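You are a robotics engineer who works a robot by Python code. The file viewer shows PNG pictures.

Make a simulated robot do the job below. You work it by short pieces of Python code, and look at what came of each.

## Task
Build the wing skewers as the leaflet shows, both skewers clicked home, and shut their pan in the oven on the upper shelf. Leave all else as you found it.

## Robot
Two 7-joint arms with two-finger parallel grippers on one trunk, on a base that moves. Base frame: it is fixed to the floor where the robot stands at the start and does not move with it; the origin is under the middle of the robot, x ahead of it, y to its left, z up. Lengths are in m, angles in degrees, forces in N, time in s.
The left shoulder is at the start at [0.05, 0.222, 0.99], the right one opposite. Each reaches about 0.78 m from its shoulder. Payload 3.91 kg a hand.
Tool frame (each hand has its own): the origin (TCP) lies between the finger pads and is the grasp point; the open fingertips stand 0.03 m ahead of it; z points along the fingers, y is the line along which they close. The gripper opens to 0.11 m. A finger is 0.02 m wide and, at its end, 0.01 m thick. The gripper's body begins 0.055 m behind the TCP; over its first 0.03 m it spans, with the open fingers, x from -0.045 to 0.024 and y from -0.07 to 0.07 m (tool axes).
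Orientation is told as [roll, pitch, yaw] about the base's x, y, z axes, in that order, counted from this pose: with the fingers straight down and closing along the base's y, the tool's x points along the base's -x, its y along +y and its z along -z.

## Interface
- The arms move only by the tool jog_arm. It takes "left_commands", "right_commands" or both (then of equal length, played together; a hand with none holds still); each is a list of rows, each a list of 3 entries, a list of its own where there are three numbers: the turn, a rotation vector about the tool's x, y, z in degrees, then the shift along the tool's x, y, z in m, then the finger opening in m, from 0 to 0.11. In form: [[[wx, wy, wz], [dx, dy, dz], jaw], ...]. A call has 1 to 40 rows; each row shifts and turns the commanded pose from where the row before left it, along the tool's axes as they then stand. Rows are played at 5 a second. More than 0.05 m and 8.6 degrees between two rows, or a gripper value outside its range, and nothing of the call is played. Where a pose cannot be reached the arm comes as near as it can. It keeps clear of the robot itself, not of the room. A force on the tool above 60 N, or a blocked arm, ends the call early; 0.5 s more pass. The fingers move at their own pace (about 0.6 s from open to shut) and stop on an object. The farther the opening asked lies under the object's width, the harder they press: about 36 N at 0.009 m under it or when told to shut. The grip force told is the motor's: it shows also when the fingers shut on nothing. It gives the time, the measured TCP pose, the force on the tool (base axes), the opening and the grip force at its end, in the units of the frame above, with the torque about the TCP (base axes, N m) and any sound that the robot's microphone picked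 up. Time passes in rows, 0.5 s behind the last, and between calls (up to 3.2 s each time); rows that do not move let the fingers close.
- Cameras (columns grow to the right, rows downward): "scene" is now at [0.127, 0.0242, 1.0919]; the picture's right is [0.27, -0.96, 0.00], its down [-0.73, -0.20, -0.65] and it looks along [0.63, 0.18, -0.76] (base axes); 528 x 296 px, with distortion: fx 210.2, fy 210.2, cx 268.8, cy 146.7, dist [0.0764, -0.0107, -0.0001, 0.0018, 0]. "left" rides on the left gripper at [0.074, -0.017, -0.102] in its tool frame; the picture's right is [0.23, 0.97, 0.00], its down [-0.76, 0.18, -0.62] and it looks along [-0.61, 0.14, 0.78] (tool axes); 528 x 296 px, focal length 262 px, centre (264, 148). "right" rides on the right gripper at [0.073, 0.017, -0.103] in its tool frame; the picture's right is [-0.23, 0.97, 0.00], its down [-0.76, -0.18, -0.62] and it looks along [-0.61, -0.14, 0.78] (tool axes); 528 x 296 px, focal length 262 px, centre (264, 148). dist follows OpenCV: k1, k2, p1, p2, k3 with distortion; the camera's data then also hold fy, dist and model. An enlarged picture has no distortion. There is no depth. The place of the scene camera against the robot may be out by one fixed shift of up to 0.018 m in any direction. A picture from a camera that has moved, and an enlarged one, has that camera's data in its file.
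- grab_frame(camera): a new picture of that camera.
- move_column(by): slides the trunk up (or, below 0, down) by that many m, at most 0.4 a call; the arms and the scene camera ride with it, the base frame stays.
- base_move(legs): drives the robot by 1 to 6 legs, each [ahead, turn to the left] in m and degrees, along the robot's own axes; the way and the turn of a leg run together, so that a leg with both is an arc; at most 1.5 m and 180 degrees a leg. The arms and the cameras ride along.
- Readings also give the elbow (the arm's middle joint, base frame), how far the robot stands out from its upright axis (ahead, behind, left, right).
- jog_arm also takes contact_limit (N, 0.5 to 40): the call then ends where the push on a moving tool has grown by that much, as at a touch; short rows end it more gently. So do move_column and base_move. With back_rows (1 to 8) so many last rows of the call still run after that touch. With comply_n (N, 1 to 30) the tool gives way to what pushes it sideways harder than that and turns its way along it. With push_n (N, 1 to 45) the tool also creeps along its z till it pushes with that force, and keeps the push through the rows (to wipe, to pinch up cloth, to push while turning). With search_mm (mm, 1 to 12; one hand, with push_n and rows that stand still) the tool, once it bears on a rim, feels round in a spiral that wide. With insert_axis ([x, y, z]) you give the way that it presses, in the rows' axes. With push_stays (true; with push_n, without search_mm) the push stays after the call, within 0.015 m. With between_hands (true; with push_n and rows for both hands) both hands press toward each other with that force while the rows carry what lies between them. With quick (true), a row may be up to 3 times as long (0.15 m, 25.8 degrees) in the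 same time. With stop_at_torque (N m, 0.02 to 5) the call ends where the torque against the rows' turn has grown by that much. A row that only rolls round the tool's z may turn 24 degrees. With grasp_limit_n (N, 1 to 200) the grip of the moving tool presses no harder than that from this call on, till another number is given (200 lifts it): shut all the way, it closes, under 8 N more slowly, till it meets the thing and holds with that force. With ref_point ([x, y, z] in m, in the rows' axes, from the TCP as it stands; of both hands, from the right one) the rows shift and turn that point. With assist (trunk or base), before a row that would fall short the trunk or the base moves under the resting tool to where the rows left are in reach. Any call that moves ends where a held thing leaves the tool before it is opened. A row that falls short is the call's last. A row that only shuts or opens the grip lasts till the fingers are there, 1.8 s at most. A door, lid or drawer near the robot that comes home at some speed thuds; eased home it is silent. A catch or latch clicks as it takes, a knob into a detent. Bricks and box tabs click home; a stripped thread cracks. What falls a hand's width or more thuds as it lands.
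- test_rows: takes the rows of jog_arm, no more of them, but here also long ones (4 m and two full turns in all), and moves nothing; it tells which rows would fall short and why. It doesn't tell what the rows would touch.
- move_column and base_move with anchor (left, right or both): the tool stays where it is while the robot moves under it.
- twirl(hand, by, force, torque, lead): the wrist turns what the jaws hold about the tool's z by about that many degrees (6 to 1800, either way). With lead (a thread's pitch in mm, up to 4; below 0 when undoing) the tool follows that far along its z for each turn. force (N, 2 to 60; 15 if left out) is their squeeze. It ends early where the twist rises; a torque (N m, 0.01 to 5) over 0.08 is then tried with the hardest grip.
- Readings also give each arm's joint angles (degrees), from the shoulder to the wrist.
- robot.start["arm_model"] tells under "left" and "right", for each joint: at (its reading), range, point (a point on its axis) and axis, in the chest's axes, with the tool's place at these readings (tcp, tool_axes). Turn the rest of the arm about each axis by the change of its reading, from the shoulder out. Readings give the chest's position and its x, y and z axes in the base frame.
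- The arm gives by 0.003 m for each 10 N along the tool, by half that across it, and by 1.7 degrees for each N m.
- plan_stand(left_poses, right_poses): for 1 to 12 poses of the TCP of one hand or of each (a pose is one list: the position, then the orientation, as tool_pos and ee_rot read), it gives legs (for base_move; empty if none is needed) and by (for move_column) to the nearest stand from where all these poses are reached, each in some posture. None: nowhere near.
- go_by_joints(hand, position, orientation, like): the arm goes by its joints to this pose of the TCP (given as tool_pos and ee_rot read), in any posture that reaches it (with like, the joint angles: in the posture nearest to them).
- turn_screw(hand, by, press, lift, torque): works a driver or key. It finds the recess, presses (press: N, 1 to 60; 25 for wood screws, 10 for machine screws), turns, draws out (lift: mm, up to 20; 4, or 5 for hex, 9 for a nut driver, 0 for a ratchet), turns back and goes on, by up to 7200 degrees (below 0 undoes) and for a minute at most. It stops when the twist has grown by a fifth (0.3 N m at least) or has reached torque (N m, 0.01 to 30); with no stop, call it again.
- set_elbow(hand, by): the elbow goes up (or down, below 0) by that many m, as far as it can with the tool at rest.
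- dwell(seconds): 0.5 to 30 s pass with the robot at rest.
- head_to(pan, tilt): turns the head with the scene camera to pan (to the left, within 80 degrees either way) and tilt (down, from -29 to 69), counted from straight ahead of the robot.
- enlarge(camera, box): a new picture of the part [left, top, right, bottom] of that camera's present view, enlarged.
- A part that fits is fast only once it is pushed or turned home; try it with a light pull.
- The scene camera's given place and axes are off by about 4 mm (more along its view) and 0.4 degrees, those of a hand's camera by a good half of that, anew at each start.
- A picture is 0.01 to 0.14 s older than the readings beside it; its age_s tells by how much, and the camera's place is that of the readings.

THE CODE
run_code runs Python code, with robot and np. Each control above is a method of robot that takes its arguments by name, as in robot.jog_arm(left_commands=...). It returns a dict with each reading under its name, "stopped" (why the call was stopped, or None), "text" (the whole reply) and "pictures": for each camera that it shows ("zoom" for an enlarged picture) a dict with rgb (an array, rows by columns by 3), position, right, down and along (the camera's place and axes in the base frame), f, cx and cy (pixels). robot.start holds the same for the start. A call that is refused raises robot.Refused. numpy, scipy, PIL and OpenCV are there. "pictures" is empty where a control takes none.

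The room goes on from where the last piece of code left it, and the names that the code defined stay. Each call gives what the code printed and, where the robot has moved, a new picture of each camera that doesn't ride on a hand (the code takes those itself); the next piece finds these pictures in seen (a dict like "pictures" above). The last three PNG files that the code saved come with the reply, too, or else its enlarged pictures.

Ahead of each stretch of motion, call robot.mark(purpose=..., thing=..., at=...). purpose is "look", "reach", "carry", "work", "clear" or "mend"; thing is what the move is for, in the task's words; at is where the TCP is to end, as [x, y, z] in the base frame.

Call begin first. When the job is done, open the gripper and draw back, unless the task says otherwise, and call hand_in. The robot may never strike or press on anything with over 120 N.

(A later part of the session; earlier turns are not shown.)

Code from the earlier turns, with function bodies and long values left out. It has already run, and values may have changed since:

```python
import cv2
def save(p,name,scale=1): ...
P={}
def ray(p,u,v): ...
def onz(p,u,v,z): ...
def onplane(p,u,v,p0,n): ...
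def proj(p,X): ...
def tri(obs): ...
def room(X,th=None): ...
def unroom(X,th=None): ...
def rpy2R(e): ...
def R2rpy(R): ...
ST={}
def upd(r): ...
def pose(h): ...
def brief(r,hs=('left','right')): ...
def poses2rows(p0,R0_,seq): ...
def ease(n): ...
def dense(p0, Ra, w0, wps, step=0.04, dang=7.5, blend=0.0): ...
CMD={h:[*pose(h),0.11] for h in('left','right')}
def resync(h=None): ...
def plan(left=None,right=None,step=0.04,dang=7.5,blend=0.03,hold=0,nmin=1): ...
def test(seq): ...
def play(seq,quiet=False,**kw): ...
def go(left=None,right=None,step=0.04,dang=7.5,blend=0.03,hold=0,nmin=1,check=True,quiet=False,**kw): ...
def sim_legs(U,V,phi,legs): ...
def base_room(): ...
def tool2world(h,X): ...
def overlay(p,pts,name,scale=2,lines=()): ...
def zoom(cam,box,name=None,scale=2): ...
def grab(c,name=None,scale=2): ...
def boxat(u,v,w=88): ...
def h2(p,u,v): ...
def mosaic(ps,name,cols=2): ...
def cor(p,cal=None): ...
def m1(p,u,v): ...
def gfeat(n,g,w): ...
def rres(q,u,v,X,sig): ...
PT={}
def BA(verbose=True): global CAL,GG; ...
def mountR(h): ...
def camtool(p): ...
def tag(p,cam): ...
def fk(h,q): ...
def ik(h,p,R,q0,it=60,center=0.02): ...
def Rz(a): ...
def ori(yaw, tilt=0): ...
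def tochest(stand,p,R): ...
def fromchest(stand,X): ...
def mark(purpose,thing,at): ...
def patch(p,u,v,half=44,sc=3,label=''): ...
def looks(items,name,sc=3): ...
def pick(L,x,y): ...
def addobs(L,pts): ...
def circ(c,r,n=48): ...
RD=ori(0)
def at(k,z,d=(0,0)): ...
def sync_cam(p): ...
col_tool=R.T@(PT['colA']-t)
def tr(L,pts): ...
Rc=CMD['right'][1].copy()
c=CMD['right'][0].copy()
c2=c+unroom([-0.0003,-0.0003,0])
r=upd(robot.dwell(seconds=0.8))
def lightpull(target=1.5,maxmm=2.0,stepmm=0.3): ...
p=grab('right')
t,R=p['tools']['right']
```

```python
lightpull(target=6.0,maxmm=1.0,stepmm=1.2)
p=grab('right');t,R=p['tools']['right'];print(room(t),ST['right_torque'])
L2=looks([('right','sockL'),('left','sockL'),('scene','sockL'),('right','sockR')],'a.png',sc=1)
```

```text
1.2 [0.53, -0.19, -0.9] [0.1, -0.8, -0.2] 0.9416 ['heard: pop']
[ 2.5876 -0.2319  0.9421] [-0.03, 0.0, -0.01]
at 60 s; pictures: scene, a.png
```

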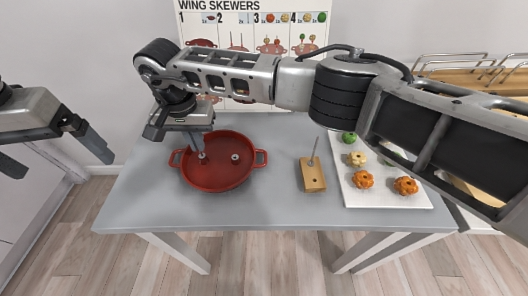

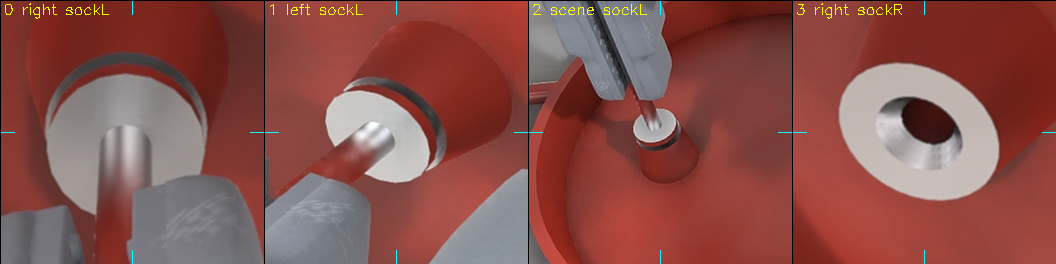

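```python
sync_cam(p);c=CMD['right'][0].copy();Rc=CMD['right'][1].copy()
mark("mend","first skewer, lifted clear and pressed home again",c-[0,0,0.003])
r=go(right=[(c+[0,0,0.018],Rc,0)],step=0.008,quiet=True)
r=go(right=[(c-[0,0,0.008],Rc,0)],step=0.004,hold=3,contact_limit=9);print(r.get('right_mean force'))
p=grab('right');t,R=p['tools']['right'];print(room(t))
L2=looks([('right','sockL'),('left','sockL'),('scene','sockL'),('right','sockR')],'a.png',sc=1)
```

```text
t 64.0 stopped: stopped in row 9 (right hand): the force on the tool changed by as much as was asked; the commanded pose now lies on the row's line, as far along as the tool got base [1.2525, -1.7846, -31.4] chest z 1.2296
  right room [ 2.5882 -0.2312  0.9383] rpy [0.0, 0.2, -43.8] F [-0.7 -0.1  1.1] T [-0.04, -0.05, -0.02] w 0.0047 g 36.1 q [73.3, -9.9, -83.4, 52.9, -108.6, 87.5, -105.5] elb [ 2.496 -0.504  1.147]
  TEXT: ["right joints allow a turn about the tool's z of: [290.0, -60.0]", 'heard: snap', "stopped in row 9 (right hand): the force on the tool changed by as much as was asked; the commanded pose now lies on the row's line, as far along as the tool got"]
  err right [1.1 0.1 4.4] mm [ 0.03 -0.14 -0.27]
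None
[ 2.5875 -0.2316  0.9396]
at 64 s; pictures: scene, a.png
```

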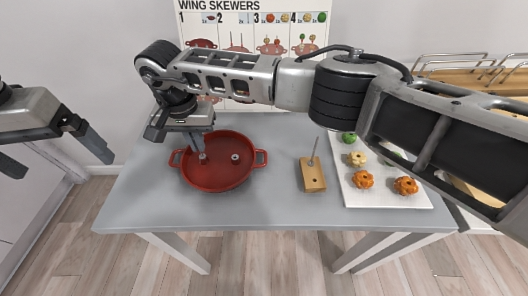

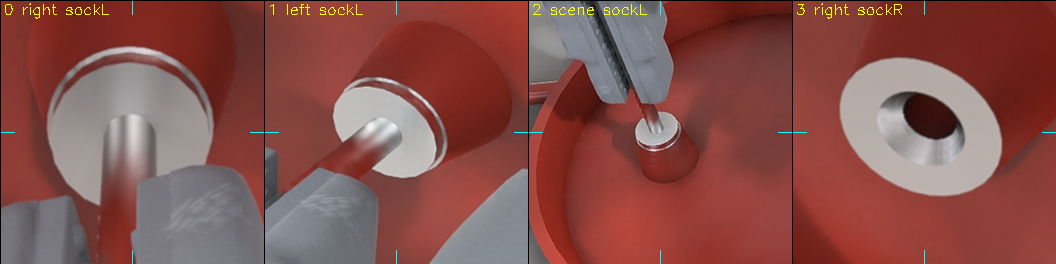

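```python
def pull(d):
    r=upd(robot.jog_arm(right_commands=[[[0,0,0],[0,0,-d/1000],0]]+[[[0,0,0],[0,0,0],0]]*4))
    print(round(d,2),r['right_mean force'],r['right_contact_force'],r['right_tool_pos'][2],[l for l in r['text'].split('\n') if 'heard' in l]);return r['right_mean force'][2]
mark("work","light pull on the first skewer",pose('right')[0]+[0,0,0.001])
f=pull(0.7)
if f>-1.3: f=pull(0.4)
p=grab('right');t,R=p['tools']['right'];print(room(t))
L2=looks([('right','sockL'),('left','sockL'),('scene','sockL'),('right','sockR')],'a.png',sc=1)
```

```text
0.7 [-0.14, -0.61, -1.83] [-0.6, -1.1, -2.5] 0.9383 []
[ 2.5875 -0.2316  0.9397]
at 65 s; pictures: scene, a.png
```

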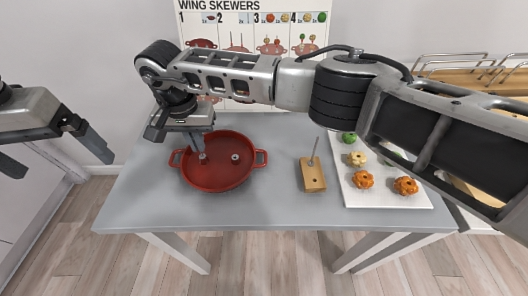

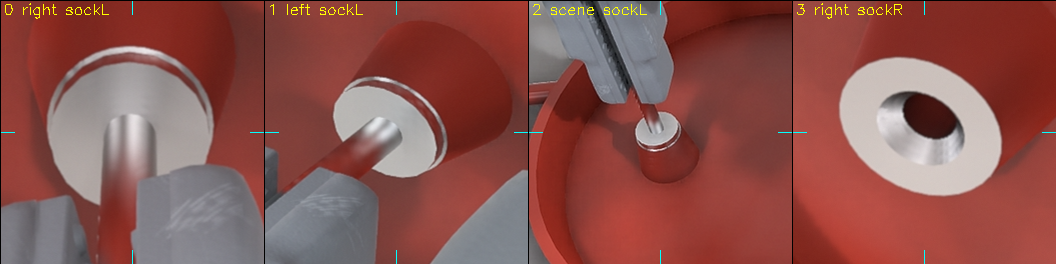

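```python
sync_cam(p);c=CMD['right'][0].copy();Rc=CMD['right'][1].copy()
TCP_L=t.copy()
PT['sockR']=onz(cor(L2[3][1]),*pick(L2,920.5,126.5)[1][1:],0.875);print(room(PT['sockR']))
PT['skB']=(PT['tipB']+PT['colB'])/2
mark("clear","first skewer",[c[0],c[1],1.04])
r=go(right=[(c-[0,0,0.0005],Rc,0.035)],hold=1)
mark("reach","second skewer",at('skB',0.936))
r=go(right=[([c[0],c[1],1.045],RD,0.035),(at('skB',1.045),RD,0.035),(at('skB',0.936),RD,0.025)],step=0.035,blend=0.025,hold=1)
p=grab('right','b.png');t,R=p['tools']['right'];print(room(t),room(PT['skB']))
L1=looks([('right','colB'),('scene','sockL'),('scene','sockR'),('left','sockR')],'a.png',sc=1)
```

```text
[ 2.5868 -0.3157  0.875 ]
t 65.8 stopped: None base [1.2525, -1.7846, -31.4] chest z 1.2296
  right room [ 2.587  -0.231   0.9395] rpy [0.0, 0.2, -43.8] F [ 0.3 -0.2  0.1] T [-0.02, 0.0, 0.01] w 0.0347 g 0.0 q [73.4, -9.8, -83.3, 53.0, -108.5, 87.6, -105.4] elb [ 2.496 -0.501  1.151]
  TEXT: ["right joints allow a turn about the tool's z of: [290.0, -60.0]"]
  err right [-0.2  0.8  0.8] mm [-0.11 -0.09 -0.08]
t 70.0 stopped: None base [1.2525, -1.7846, -31.4] chest z 1.2311
  right room [ 2.5691 -0.5116  0.9369] rpy [0.1, -0.1, -43.7] F [ 0.1 -0.5 -0.9] T [0.03, 0.0, 0.01] w 0.0252 g 0.1 q [66.8, 46.2, -81.7, 110.0, -107.9, 87.3, -104.7] elb [ 2.479 -0.785  1.145]
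  TEXT: ["right joints allow a turn about the tool's z of: [290.0, -70.0]"]
  err right [-1.  -0.7  0.9] mm [ 0.   -0.14  0.  ]
[ 2.5712 -0.5096  0.9373] [ 2.5693 -0.5104  0.928 ]
at 70 s; pictures: scene, b.png, a.png
```

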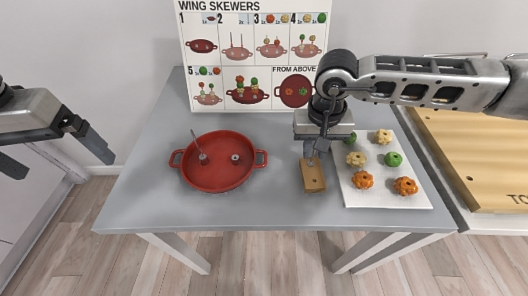

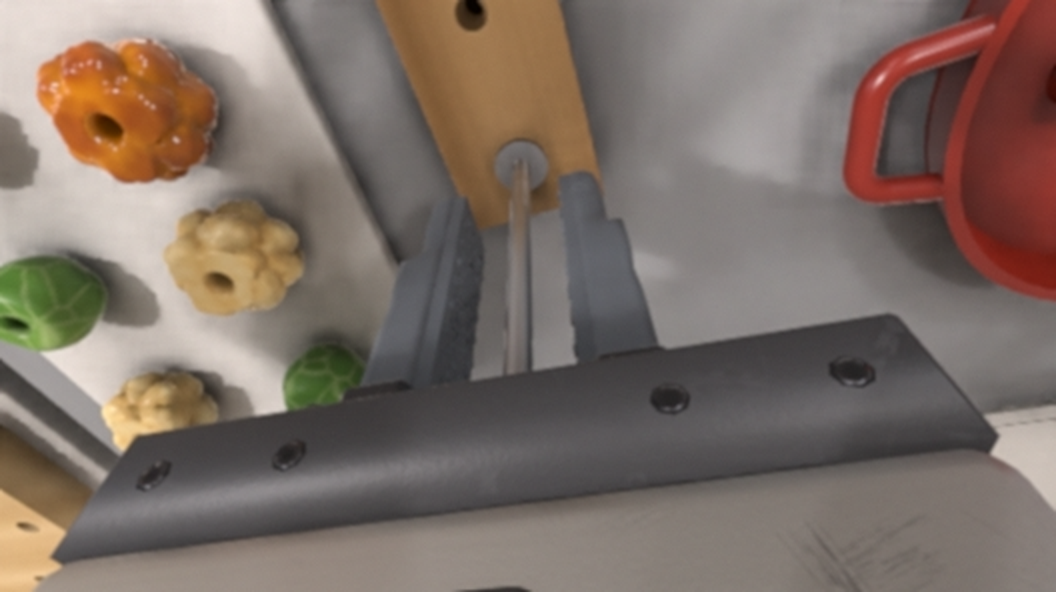

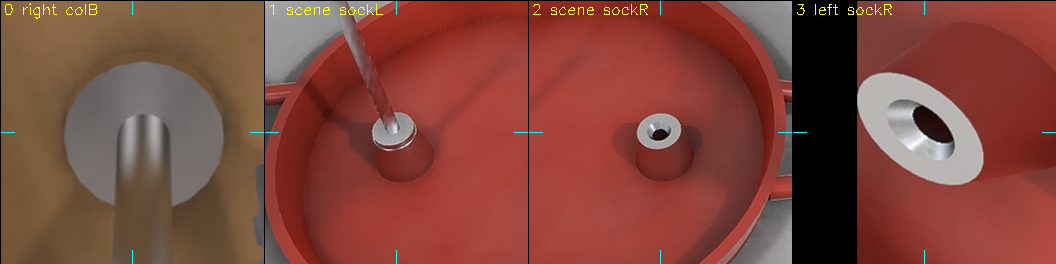

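```python
r=go(right=[(at('skB',0.936),RD,0.0)],hold=2)
mark("carry","second skewer",at('sockR',0.968))
r=go(right=[(at('skB',0.99),RD,0),(at('sockR',0.99),RD,0),(at('sockR',0.968),RD,0)],step=0.03,blend=0.022,hold=1)
p=grab('right');t,R=p['tools']['right'];print(room(t))
PT['held']=t+R@col_tool
L1=looks([('right','held'),('right','sockR'),('left','sockR'),('scene','sockR')],'a.png',sc=1)
```

```text
t 71.0 stopped: None base [1.2525, -1.7846, -31.4] chest z 1.2311
  right room [ 2.5691 -0.5116  0.9369] rpy [0.1, -0.1, -43.7] F [-0.8  0.7  0.3] T [-0.01, 0.0, -0.01] w 0.0051 g 36.0 q [66.8, 46.2, -81.7, 110.0, -107.9, 87.2, -104.7] elb [ 2.479 -0.785  1.145]
  TEXT: ["right joints allow a turn about the tool's z of: [290.0, -70.0]"]
  err right [-1.  -0.7  0.9] mm [ 0.   -0.14  0.  ]
t 74.1 stopped: None base [1.2525, -1.7846, -31.4] chest z 1.2311
  right room [ 2.5851 -0.3147  0.9682] rpy [0.1, -0.1, -43.7] F [-0.3 -1.  -0.6] T [0.02, 0.01, 0.02] w 0.0051 g 36.1 q [74.6, 9.1, -82.5, 79.4, -105.9, 91.9, -98.8] elb [ 2.524 -0.598  1.155]
  TEXT: ["right joints allow a turn about the tool's z of: [280.0, -70.0]"]
  err right [-0.6  1.9  0.2] mm [ 0.   -0.14  0.  ]
[ 2.5857 -0.3147  0.9685]
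at 74 s; pictures: scene, a.png
```

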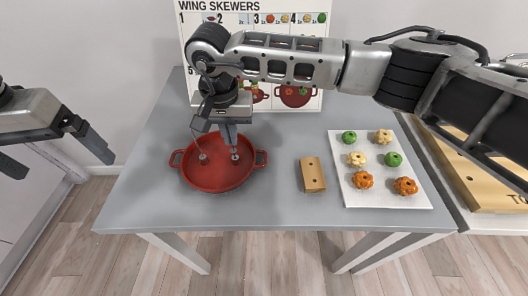

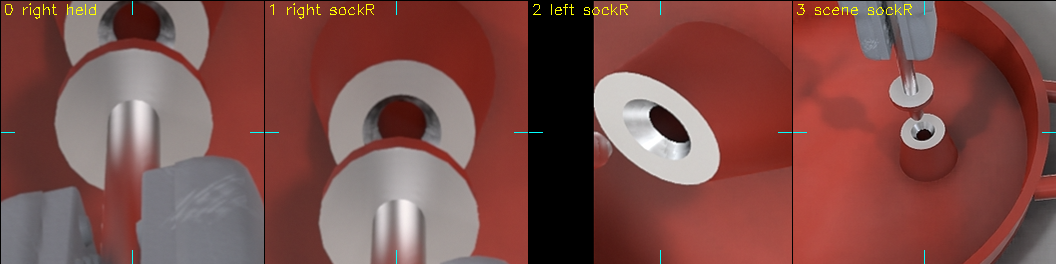

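```python
def pz(L,x,y,z):
    k,(p,u,v)=pick(L,x,y);return onz(cor(p),u,v,z)
d1=pz(L1,402,131,0.875)-pz(L1,134,122,0.9058);d2=pz(L1,922.5,131,0.875)-pz(L1,911,89.5,0.9058)
print(room(d1),room(d2));d=(2*d1+d2)/3;d[2]=0
assert np.linalg.norm(d)<0.003
c=CMD['right'][0]+d
mark("work","second skewer into the right socket",c-[0,0,0.029])
r=go(right=[(c-[0,0,0.008],RD,0),(c-[0,0,0.034],RD,0)],step=0.004,blend=0.002,hold=3,contact_limit=9)
p=grab('right');t,R=p['tools']['right'];print(room(t))
L1=looks([('right','sockR'),('left','sockR'),('scene','sockR')],'a.png',sc=1)
```

```text
[ 0.0016 -0.0002 -0.0308] [ 0.0009 -0.0007 -0.0308]
t 77.3 stopped: stopped in row 14 (right hand): the force on the tool changed by as much as was asked; the commanded pose now lies on the row's line, as far along as the tool got base [1.2525, -1.7846, -31.4] chest z 1.231
  right room [ 2.5887 -0.3153  0.9392] rpy [0.0, -0.1, -43.7] F [0.2 1.2 0.3] T [0.0, 0.02, 0.0] w 0.0051 g 35.9 q [72.2, 8.7, -84.4, 77.1, -107.8, 88.7, -100.0] elb [ 2.521 -0.598  1.139]
  TEXT: ["right joints allow a turn about the tool's z of: [300.0, -70.0]", 'heard: snap', "stopped in row 14 (right hand): the force on the tool changed by as much as was asked; the commanded pose now lies on the row's line, as far along as the tool got"]
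  err right [0.9 0.2 5.2] mm [-0.07 -0.07  0.  ]
[ 2.5877 -0.3154  0.9388]
at 77 s; pictures: scene, a.png
```

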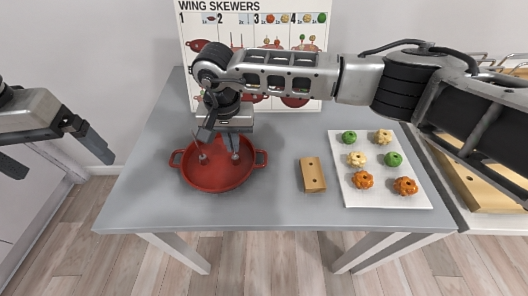

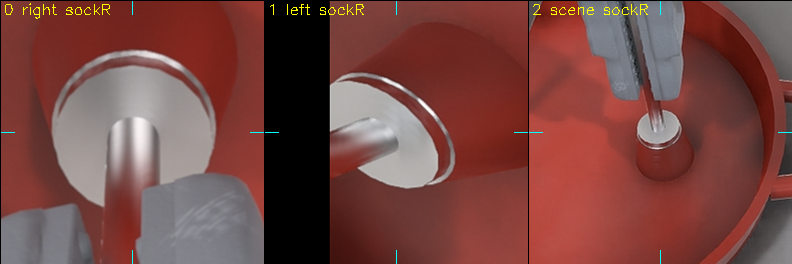

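```python
TCP_R=t.copy()
mark("work","light pull on the second skewer",pose('right')[0]+[0,0,0.001])
f=pull(0.65)
if f>-1.3: f=pull(0.4)
p=grab('right');print(room(p['tools']['right'][0]))
L1=looks([('right','sockR'),('left','sockR'),('scene','sockR')],'a.png',sc=1)
def topview(p,c,z,half=0.033,n=264):
    q=cor(p);g=(np.arange(n)+0.5-n/2)/n*2*half;A,B=np.meshgrid(g,g)
    X=np.array([c[0],c[1],z])+(-B)[...,None]*unroom([1,0,0])+(-A)[...,None]*unroom([0,1,0])
    uv=proj(q,X)-0.5;im=cv2.remap(p['rgb'].astype(np.uint8),uv[...,0].astype(np.float32),uv[...,1].astype(np.float32),cv2.INTER_CUBIC)
    for rr in(0.015,0.02,0.025): cv2.circle(im,(n//2,n//2),int(rr/half*n/2),(0,255,255),1)
    return im
mosaic([topview(P['r1'],PT['gr1'],0.871),topview(P['r1'],PT['cr2'],0.871),topview(P['r1'],PT['cr1'],0.871),topview(P['r1'],PT['gr2'],0.871),topview(P['r0y'],PT['or1'],0.871),topview(P['r0y'],PT['or2'],0.871)],'b.png')
```

```text
0.65 [-1.6, 2.08, -2.11] [-1.4, 1.2, -2.6] 0.9392 []
[ 2.5879 -0.3154  0.9388]
at 78 s; pictures: scene, a.png, b.png
```

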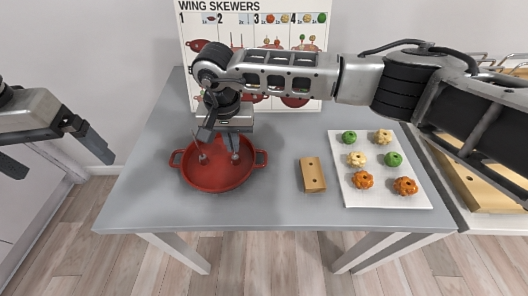

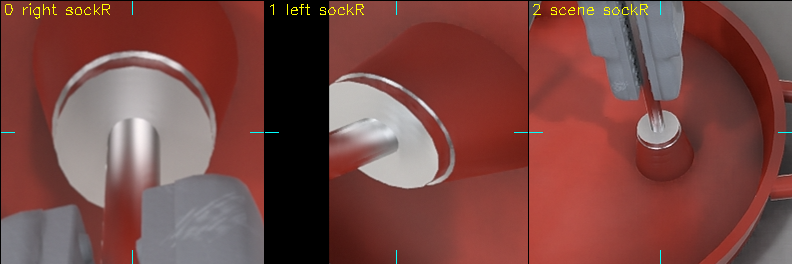

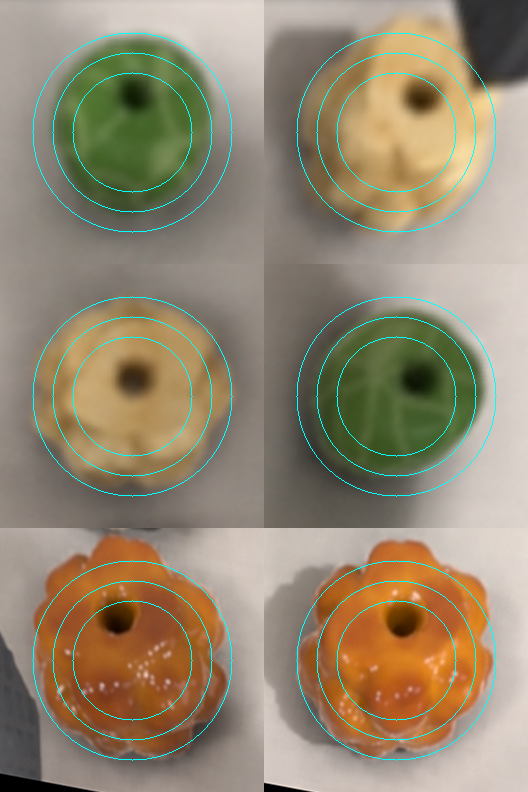

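```python
CMD['right'][0]=(TCP_R+pose('right')[0]+p['tools']['right'][0])/3+[0,0,0.0006];CMD['right'][1]=RD.copy();c=CMD['right'][0].copy()
mark("clear","second skewer",[c[0],c[1],1.04])
r=go(right=[(c-[0,0,0.0005],RD,0.04)],hold=1)
ZG=0.890
mark("reach","orange piece",at('or1',ZG))
r=go(right=[([c[0],c[1],1.045],RD,0.06),(at('or1',1.03,(0,0.06)),RD,0.072),(at('or1',0.96),RD,0.072),(at('or1',ZG),RD,0.07)],step=0.035,blend=0.025,hold=1)
p=grab('right','b.png');t,R=p['tools']['right'];print(room(t),room(PT['or1']))
PT['tipL']=np.r_[TCP_L[:2],0.9825];PT['tipR']=np.r_[TCP_R[:2],0.9825];PT['cL']=np.r_[TCP_L[:2],0.878];PT['cR']=np.r_[TCP_R[:2],0.878]
L1=looks([('right','or1'),('scene','tipL'),('scene','tipR'),('scene','cL'),('scene','cR'),('left','tipL'),('left','cL'),('left','cR')],'a.png',sc=2)
```

```text
t 79.2 stopped: None base [1.2525, -1.7846, -31.4] chest z 1.2311
  right room [ 2.589  -0.3152  0.9394] rpy [0.0, -0.1, -43.7] F [ 0.2 -0.1 -0.1] T [-0.02, 0.0, 0.0] w 0.0397 g 0.1 q [72.2, 8.7, -84.4, 76.9, -107.7, 88.7, -100.1] elb [ 2.521 -0.598  1.139]
  TEXT: ["right joints allow a turn about the tool's z of: [290.0, -70.0]"]
  err right [ 0.7 -0.5  0.4] mm [-0.07 -0.07  0.  ]
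t 83.7 stopped: None base [1.2525, -1.7846, -31.4] chest z 1.2311
  right room [ 2.524  -0.6283  0.8909] rpy [0.0, 0.1, -43.5] F [-0.9 -0.   0.7] T [0.01, 0.01, 0.03] w 0.07 g 0.0 q [55.3, 69.0, -82.5, 120.6, -113.7, 75.1, -113.9] elb [ 2.398 -0.874  1.162]
  TEXT: ["right joints allow a turn about the tool's z of: [290.0, -60.0]"]
  err right [-0.4  0.5  0.9] mm [0.07 0.07 0.2 ]
[ 2.5252 -0.6294  0.8906] [ 2.5246 -0.6283  0.8871]
at 84 s; pictures: scene, b.png, a.png
```

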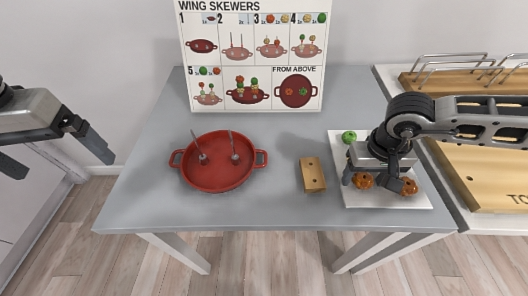

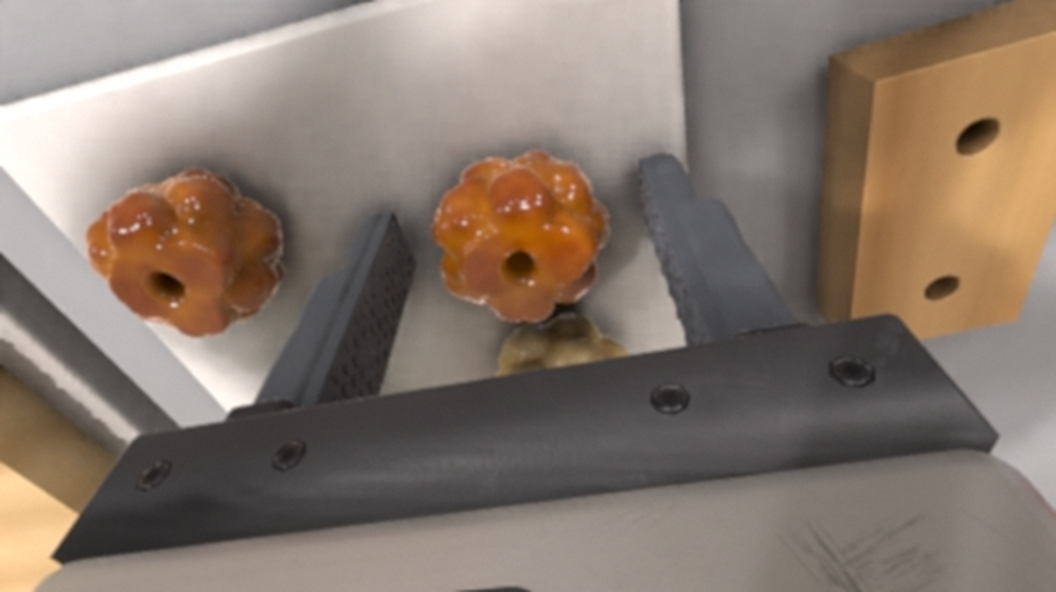

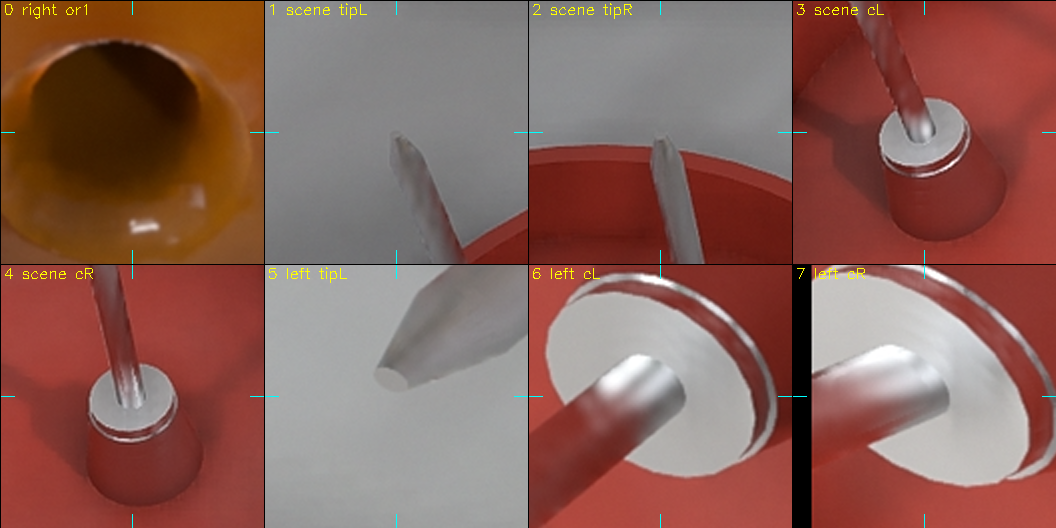

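```python
ZH=1.034
def grip_carry(k,sk,thing):
    r=go(right=[(at(k,ZG),RD,0.0)],hold=2,grasp_limit_n=8)
    assert r['right_width']>0.03
    mark("carry",thing,at(sk,ZH))
    r=go(right=[(at(k,0.95),RD,0),(at(k,1.045,(0,0.10)),RD,0),(at(sk,1.05,(0,-0.012)),RD,0),(at(sk,ZH),RD,0)],step=0.035,blend=0.03,hold=2)
    return check_hover(sk)
def check_hover(sk):
    p=grab('right','b.png');t,R=p['tools']['right']
    PT['hole']=t+R@np.array([0,0,0.0035]);PT['hb']=t+R@np.array([0,0,0.037])
    L=looks([('right','hole'),('right',sk),('scene','hb'),('left','hb')],'a.png',sc=1)
    return L
L1=grip_carry('or1','tipR','orange piece')
```

```text
t 86.1 stopped: None base [1.2525, -1.7846, -31.4] chest z 1.2311
  right room [ 2.5267 -0.6286  0.8897] rpy [0.0, 0.1, -43.5] F [ 0.3 -0.1 -0.2] T [0.02, -0.02, -0.02] w 0.0471 g 4.9 q [55.3, 69.0, -82.5, 120.5, -113.6, 75.1, -114.0] elb [ 2.398 -0.874  1.162]
  TEXT: ["right joints allow a turn about the tool's z of: [290.0, -60.0]"]
  err right [ 1.3 -1.6 -0.3] mm [0.07 0.07 0.2 ]
t 90.0 stopped: None base [1.2525, -1.7846, -31.4] chest z 1.2293
  right room [ 2.5885 -0.3161  1.0348] rpy [0.0, 0.1, -43.5] F [-0.4  0.3  0. ] T [-0.01, -0.04, -0.03] w 0.0471 g 5.3 q [80.8, 8.9, -78.5, 80.6, -100.7, 98.3, -97.9] elb [ 2.532 -0.596  1.186]
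  TEXT: ["right joints allow a turn about the tool's z of: [270.0, -70.0]"]
  err right [ 0.1 -1.1  0.8] mm [0.07 0.07 0.2 ]
at 90 s; pictures: scene, b.png, a.png
```

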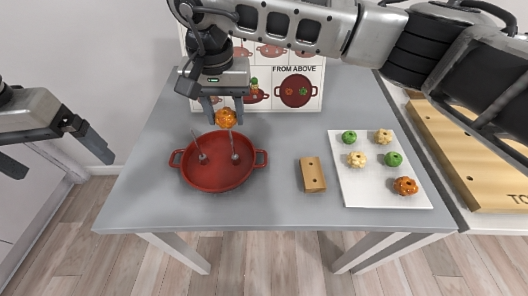

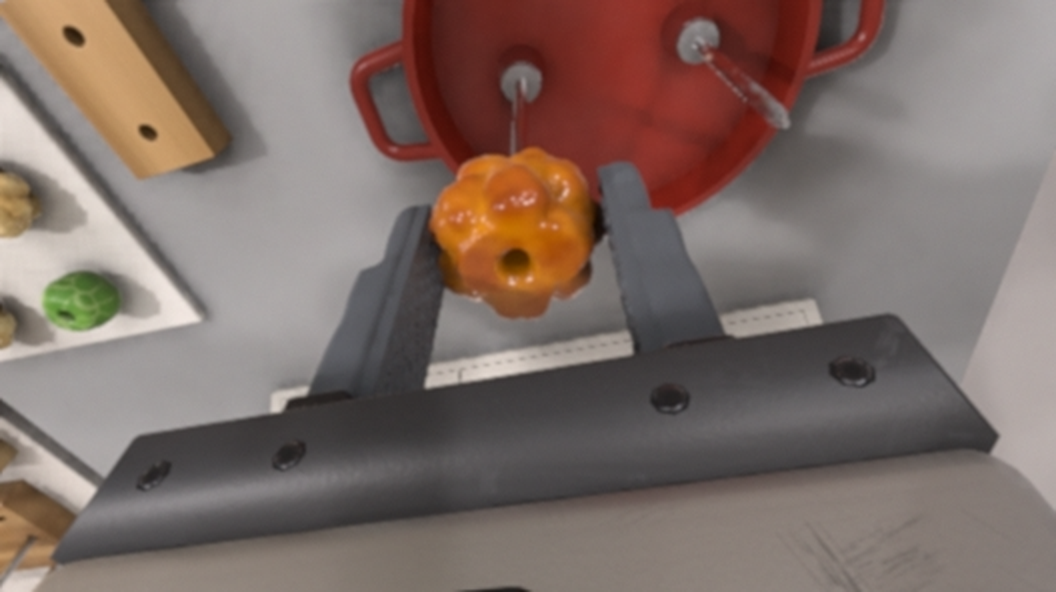

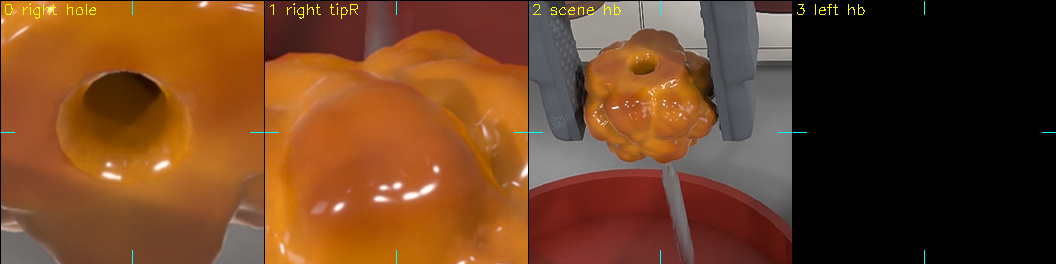

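```python
def hole_off(L,x,y):
    k,(p,u,v)=pick(L,x,y);t,R=p['tools']['right'];X=onplane(cor(p),u,v,t+R[:,2]*0.0035,R[:,2]);return R.T@(X-t)
def thread(L,x,y,sk,zend,thing,extra=(0,0)):
    o=hole_off(L,x,y);print('hole in tool',o*1000)
    t=L[0][1]['tools']['right'][0];drift=(t+pose('right')[0])/2-CMD['right'][0];print('drift',room(drift)*1000)
    CMD['right'][0]=CMD['right'][0]+0.4*drift
    c=at(sk,0,extra)-RD@np.array([o[0],o[1],0])
    mark("work",thing,c+[0,0,zend])
    r=go(right=[(c+[0,0,ZH-0.01],RD,0),(c+[0,0,zend],RD,0)],step=0.006,blend=0.004,hold=2,contact_limit=3.5)
    grab('right','b.png');zoom('scene',[165,100,280,185],'a.png')
    return r
r=thread(L1,124,127,'tipR',0.932,'orange piece onto the right skewer')
```

```text
hole in tool [ 0.5978 -0.51    3.5   ]
drift [ 0.2455 -0.4239  1.1311]
t 95.7 stopped: None base [1.2525, -1.7846, -31.4] chest z 1.2293
  right room [ 2.5883 -0.3146  0.9339] rpy [0.0, 0.1, -43.5] F [-0.  -0.8 -0.1] T [0.01, 0.02, -0.01] w 0.0471 g 5.4 q [72.1, 8.4, -85.2, 76.3, -107.7, 87.8, -100.3] elb [ 2.519 -0.594  1.14 ]
  TEXT: ["right joints allow a turn about the tool's z of: [300.0, -70.0]"]
  err right [0.2 0.2 1.9] mm [0.07 0.07 0.2 ]
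at 96 s; pictures: scene, b.png, a.png
```

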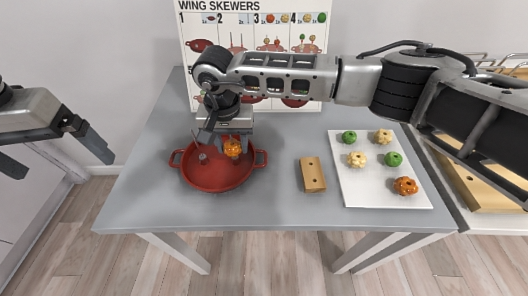

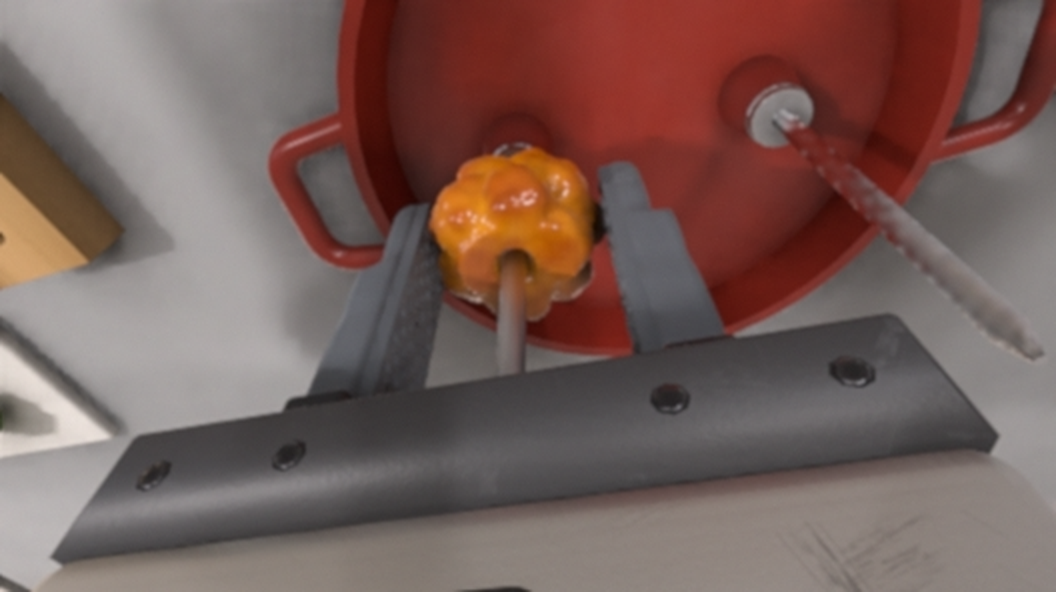

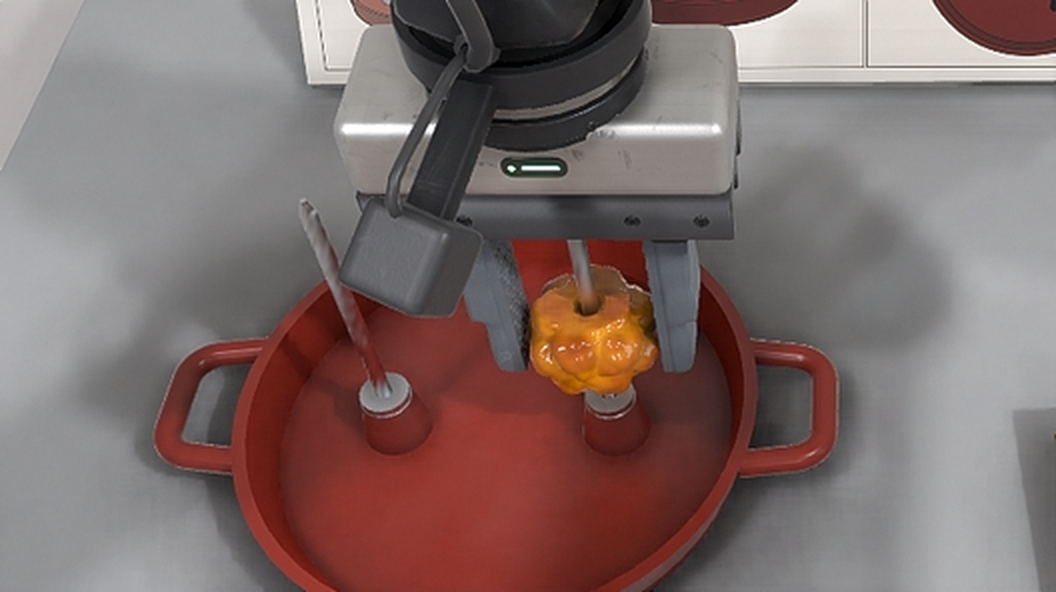

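```python
def release_reach(prev,k,thing):
    c=CMD['right'][0].copy()
    mark("clear",prev,[c[0],c[1],1.04])
    r=go(right=[(c,RD,0.066)],hold=1)
    mark("reach",thing,at(k,ZG))
    r=go(right=[([c[0],c[1],1.045],RD,0.066),(at('tipR',1.045,(0,-0.07)),RD,0.07),(at(k,1.0,(0,0.05)),RD,0.07),(at(k,0.95),RD,0.07),(at(k,ZG),RD,0.07)],step=0.035,blend=0.025,hold=1)
    p=grab('right');t,R=p['tools']['right'];print(room(t),room(PT[k]))
    mosaic([p,zoom('scene',[165,110,280,185])],'b.png')
    return looks([('right',k),('scene','tipL'),('scene','tipR'),('left','tipL')],'a.png',sc=1)
L1=release_reach('orange piece','cr1','cream piece')
```

```text
t 96.5 stopped: None base [1.2525, -1.7846, -31.4] chest z 1.2293
  right room [ 2.5883 -0.3146  0.934 ] rpy [0.0, 0.1, -43.5] F [-0.  -1.   0.1] T [0.0, 0.0, -0.01] w 0.0664 g 0.0 q [72.1, 8.4, -85.2, 76.3, -107.7, 87.8, -100.3] elb [ 2.519 -0.594  1.14 ]
  TEXT: ["right joints allow a turn about the tool's z of: [300.0, -70.0]"]
  err right [0.2 0.2 2. ] mm [0.07 0.07 0.2 ]
t 100.8 stopped: None base [1.2525, -1.7846, -31.4] chest z 1.2298
  right room [ 2.5839 -0.6284  0.8888] rpy [0.1, 0.0, -43.5] F [-0.6  0.6  0.5] T [-0.03, 0.0, -0.01] w 0.0689 g 0.0 q [58.5, 63.2, -80.6, 107.6, -109.3, 76.3, -122.3] elb [ 2.418 -0.854  1.155]
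  TEXT: ["right joints allow a turn about the tool's z of: [300.0, -50.0]"]
  err right [-0.3 -0.1 -1.2] mm [ 0.07 -0.07  0.2 ]
[ 2.5854 -0.6287  0.8904] [ 2.584  -0.6281  0.887 ]
at 101 s; pictures: scene, b.png, a.png
```

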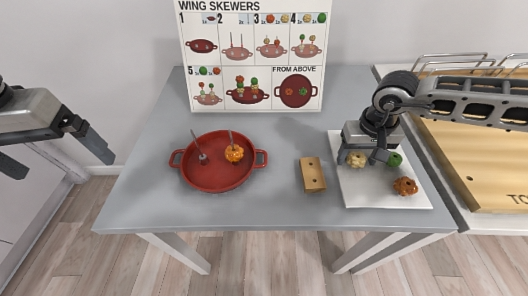

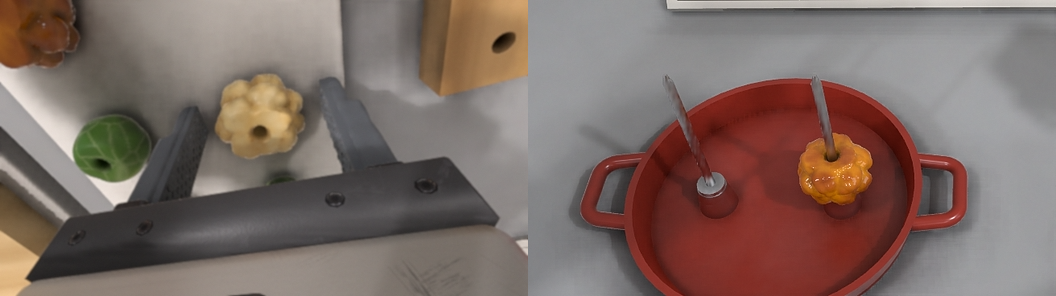

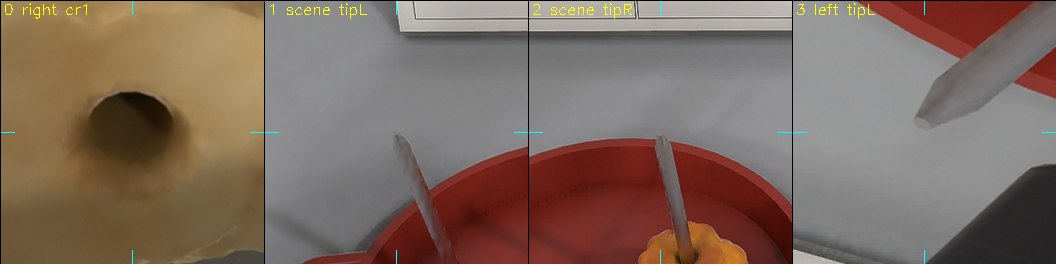

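```python
def check_hover(sk):
    p=grab('right','b.png');t,R=p['tools']['right']
    PT['hole']=t+R@np.array([0,0,0.0035]);PT['hb']=t+R@np.array([0,0,0.037])
    return looks([('right','hole'),('scene','hb')],'a.png',sc=1)
L1=grip_carry('cr1','tipL','cream piece')
```

```text
t 103.0 stopped: None base [1.2525, -1.7846, -31.4] chest z 1.2298
  right room [ 2.5844 -0.6282  0.8887] rpy [0.1, 0.0, -43.5] F [ 0.1  0.1 -0.1] T [0.01, -0.01, 0.01] w 0.0471 g 6.2 q [58.5, 63.1, -80.6, 107.5, -109.3, 76.3, -122.4] elb [ 2.423 -0.851  1.153]
  TEXT: ["right joints allow a turn about the tool's z of: [300.0, -50.0]"]
  err right [ 0.2 -0.3 -1.3] mm [ 0.07 -0.07  0.2 ]
t 107.5 stopped: None base [1.2525, -1.7846, -31.4] chest z 1.2324
  right room [ 2.5888 -0.2315  1.0337] rpy [0.1, 0.0, -43.4] F [ 0.3  0.1 -0.8] T [-0.01, 0.01, 0.01] w 0.0471 g 6.7 q [83.4, -8.8, -80.3, 57.2, -101.3, 95.3, -103.0] elb [ 2.506 -0.507  1.201]
  TEXT: ["right joints allow a turn about the tool's z of: [280.0, -70.0]"]
  err right [ 1.  -0.8 -0.3] mm [ 0.07 -0.07  0.3 ]
at 108 s; pictures: scene, b.png, a.png
```

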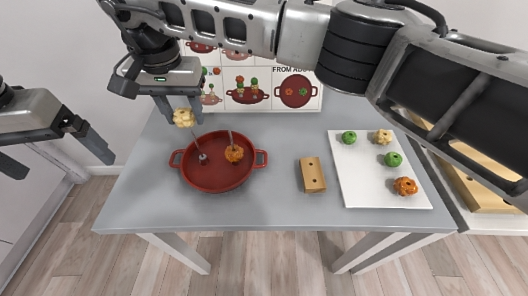

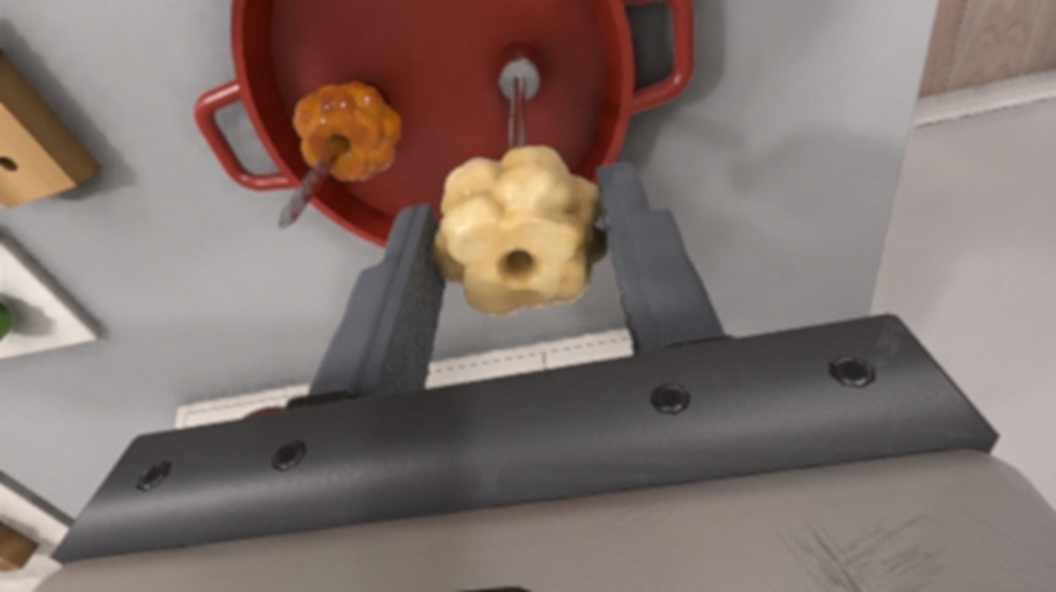

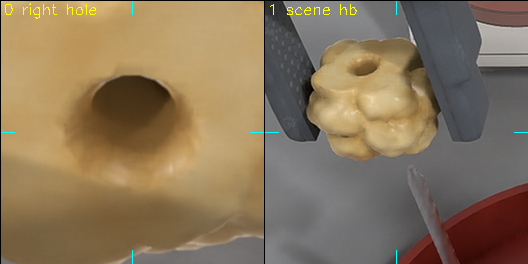

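```python
r=thread(L1,132,130,'tipL',0.932,'cream piece onto the left skewer')
p=grab('right','c.png')
if not r['stopped'] and np.linalg.norm(r['right_contact_force'])<3:
    PT['hole']=p['tools']['right'][0]+RD[:,2]*0.0035
    u,v=proj(cor(p),p['tools']['right'][0]+RD[:,2]*-0.022);print('shaft colour',p['rgb'][int(v),int(u)-2:int(u)+3])
    u,v=proj(cor(p),p['tools']['right'][0]+RD@np.array([0.02,0,0.025]));col=p['rgb'][int(v),int(u)];print('piece colour',col)
    if col[1]>120: L1=release_reach('cream piece','cr2','second cream piece')
```

```text
hole in tool [0.1482 0.0879 3.5   ]
drift [1.9207 0.72   0.1902]
t 113.1 stopped: None base [1.2525, -1.7846, -31.4] chest z 1.2324
  right room [ 2.5868 -0.2327  0.9332] rpy [0.1, -0.2, -43.6] F [2.6 0.5 0.7] T [-0.02, -0.01, 0.01] w 0.047 g 6.2 q [74.1, -9.5, -86.8, 53.3, -106.1, 85.2, -104.8] elb [ 2.494 -0.505  1.154]
  TEXT: ["right joints allow a turn about the tool's z of: [290.0, -60.0]"]
  err right [-1.3 -0.2  1.2] mm [-0.07 -0.21  0.1 ]
shaft colour [[124 108 103]
 [131 117 112]
 [138 125 119]
 [142 130 127]
 [140 130 128]]
piece colour [182 144  94]
t 113.9 stopped: None base [1.2525, -1.7846, -31.4] chest z 1.2323
  right room [ 2.5859 -0.2301  0.9337] rpy [0.1, -0.1, -43.4] F [ 0.1 -0.4  0.8] T [-0.03, -0.03, 0.02] w 0.0658 g 0.0 q [74.0, -9.5, -86.9, 53.5, -106.1, 85.1, -104.7] elb [ 2.494 -0.505  1.154]
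  TEXT: ["right joints allow a turn about the tool's z of: [290.0, -60.0]"]
  err right [-0.2  2.3  1.7] mm [ 0.   -0.14  0.3 ]
t 119.6 stopped: None base [1.2525, -1.7846, -31.4] chest z 1.2322
  right room [ 2.6603 -0.7159  0.8908] rpy [0.2, -0.2, -43.4] F [-0.4 -0.1  1.4] T [0.01, 0.0, 0.01] w 0.0689 g 0.1 q [60.3, 63.9, -77.9, 85.5, -101.8, 74.1, -146.1] elb [ 2.423 -0.858  1.164]
  TEXT: ["right joints allow a turn about the tool's z of: [320.0, -20.0]"]
  err right [1.3 0.5 0.8] mm [ 0.01 -0.28  0.3 ]
[ 2.6615 -0.7165  0.8922] [ 2.6597 -0.7171  0.8878]
at 120 s; pictures: scene, c.png, b.png, a.png
```

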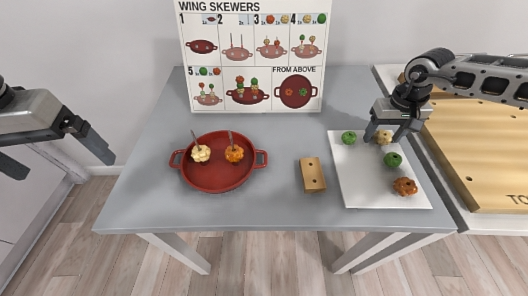

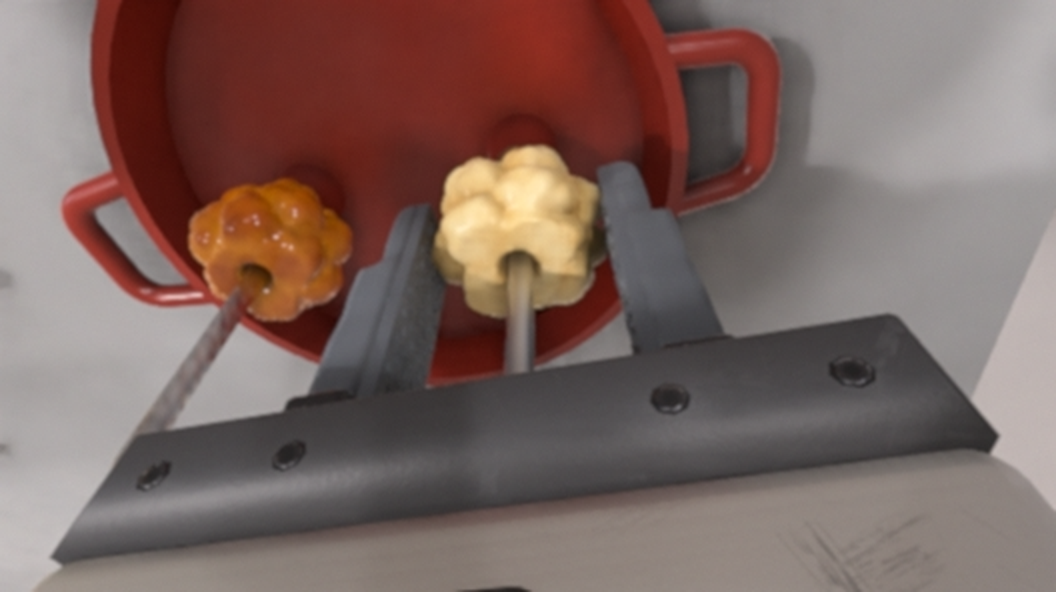

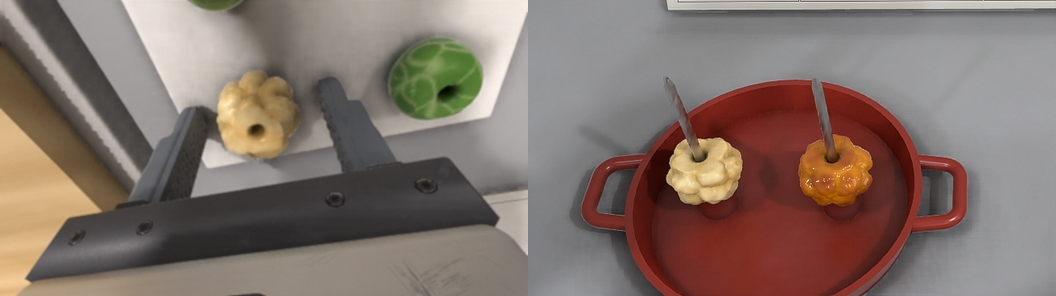

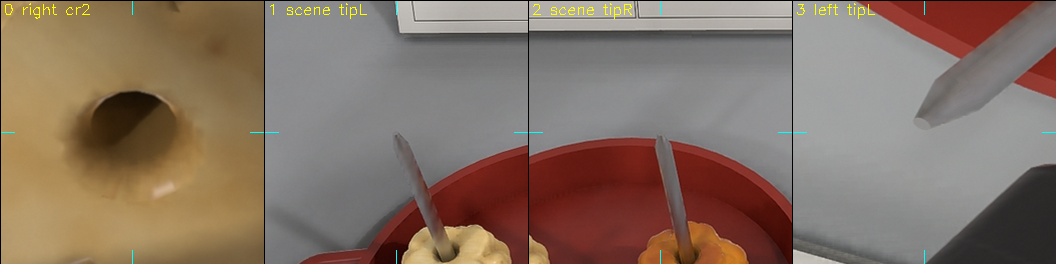

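```python
o=hole_off(L1,134,147);print(o*1000)
d=RD@np.array([0,o[1],0]);PT['cr2']=PT['cr2']+d
L1=grip_carry('cr2','tipR','second cream piece')
```

```text
[ 0.8203 -0.6073  3.5   ]
t 122.2 stopped: None base [1.2525, -1.7846, -31.4] chest z 1.2322
  right room [ 2.6603 -0.7165  0.8907] rpy [0.2, -0.2, -43.4] F [-0.6  0.2  0.8] T [-0.03, 0.01, 0.01] w 0.0448 g 7.0 q [60.2, 64.0, -77.8, 85.5, -101.8, 74.1, -146.2] elb [ 2.423 -0.858  1.164]
  TEXT: ["right joints allow a turn about the tool's z of: [320.0, -20.0]"]
  err right [1.3 0.5 0.7] mm [ 0.01 -0.28  0.3 ]
t 126.7 stopped: None base [1.2525, -1.7846, -31.4] chest z 1.2321
  right room [ 2.5867 -0.3151  1.035 ] rpy [0.2, -0.2, -43.4] F [-0.7 -0.7 -0.1] T [0.03, 0.01, -0.01] w 0.0448 g 6.8 q [80.8, 9.2, -78.8, 81.1, -100.7, 97.8, -97.7] elb [ 2.533 -0.597  1.188]
  TEXT: ["right joints allow a turn about the tool's z of: [270.0, -70.0]"]
  err right [-0.5  0.9  1. ] mm [ 0.01 -0.28  0.3 ]
at 127 s; pictures: scene, b.png, a.png
```

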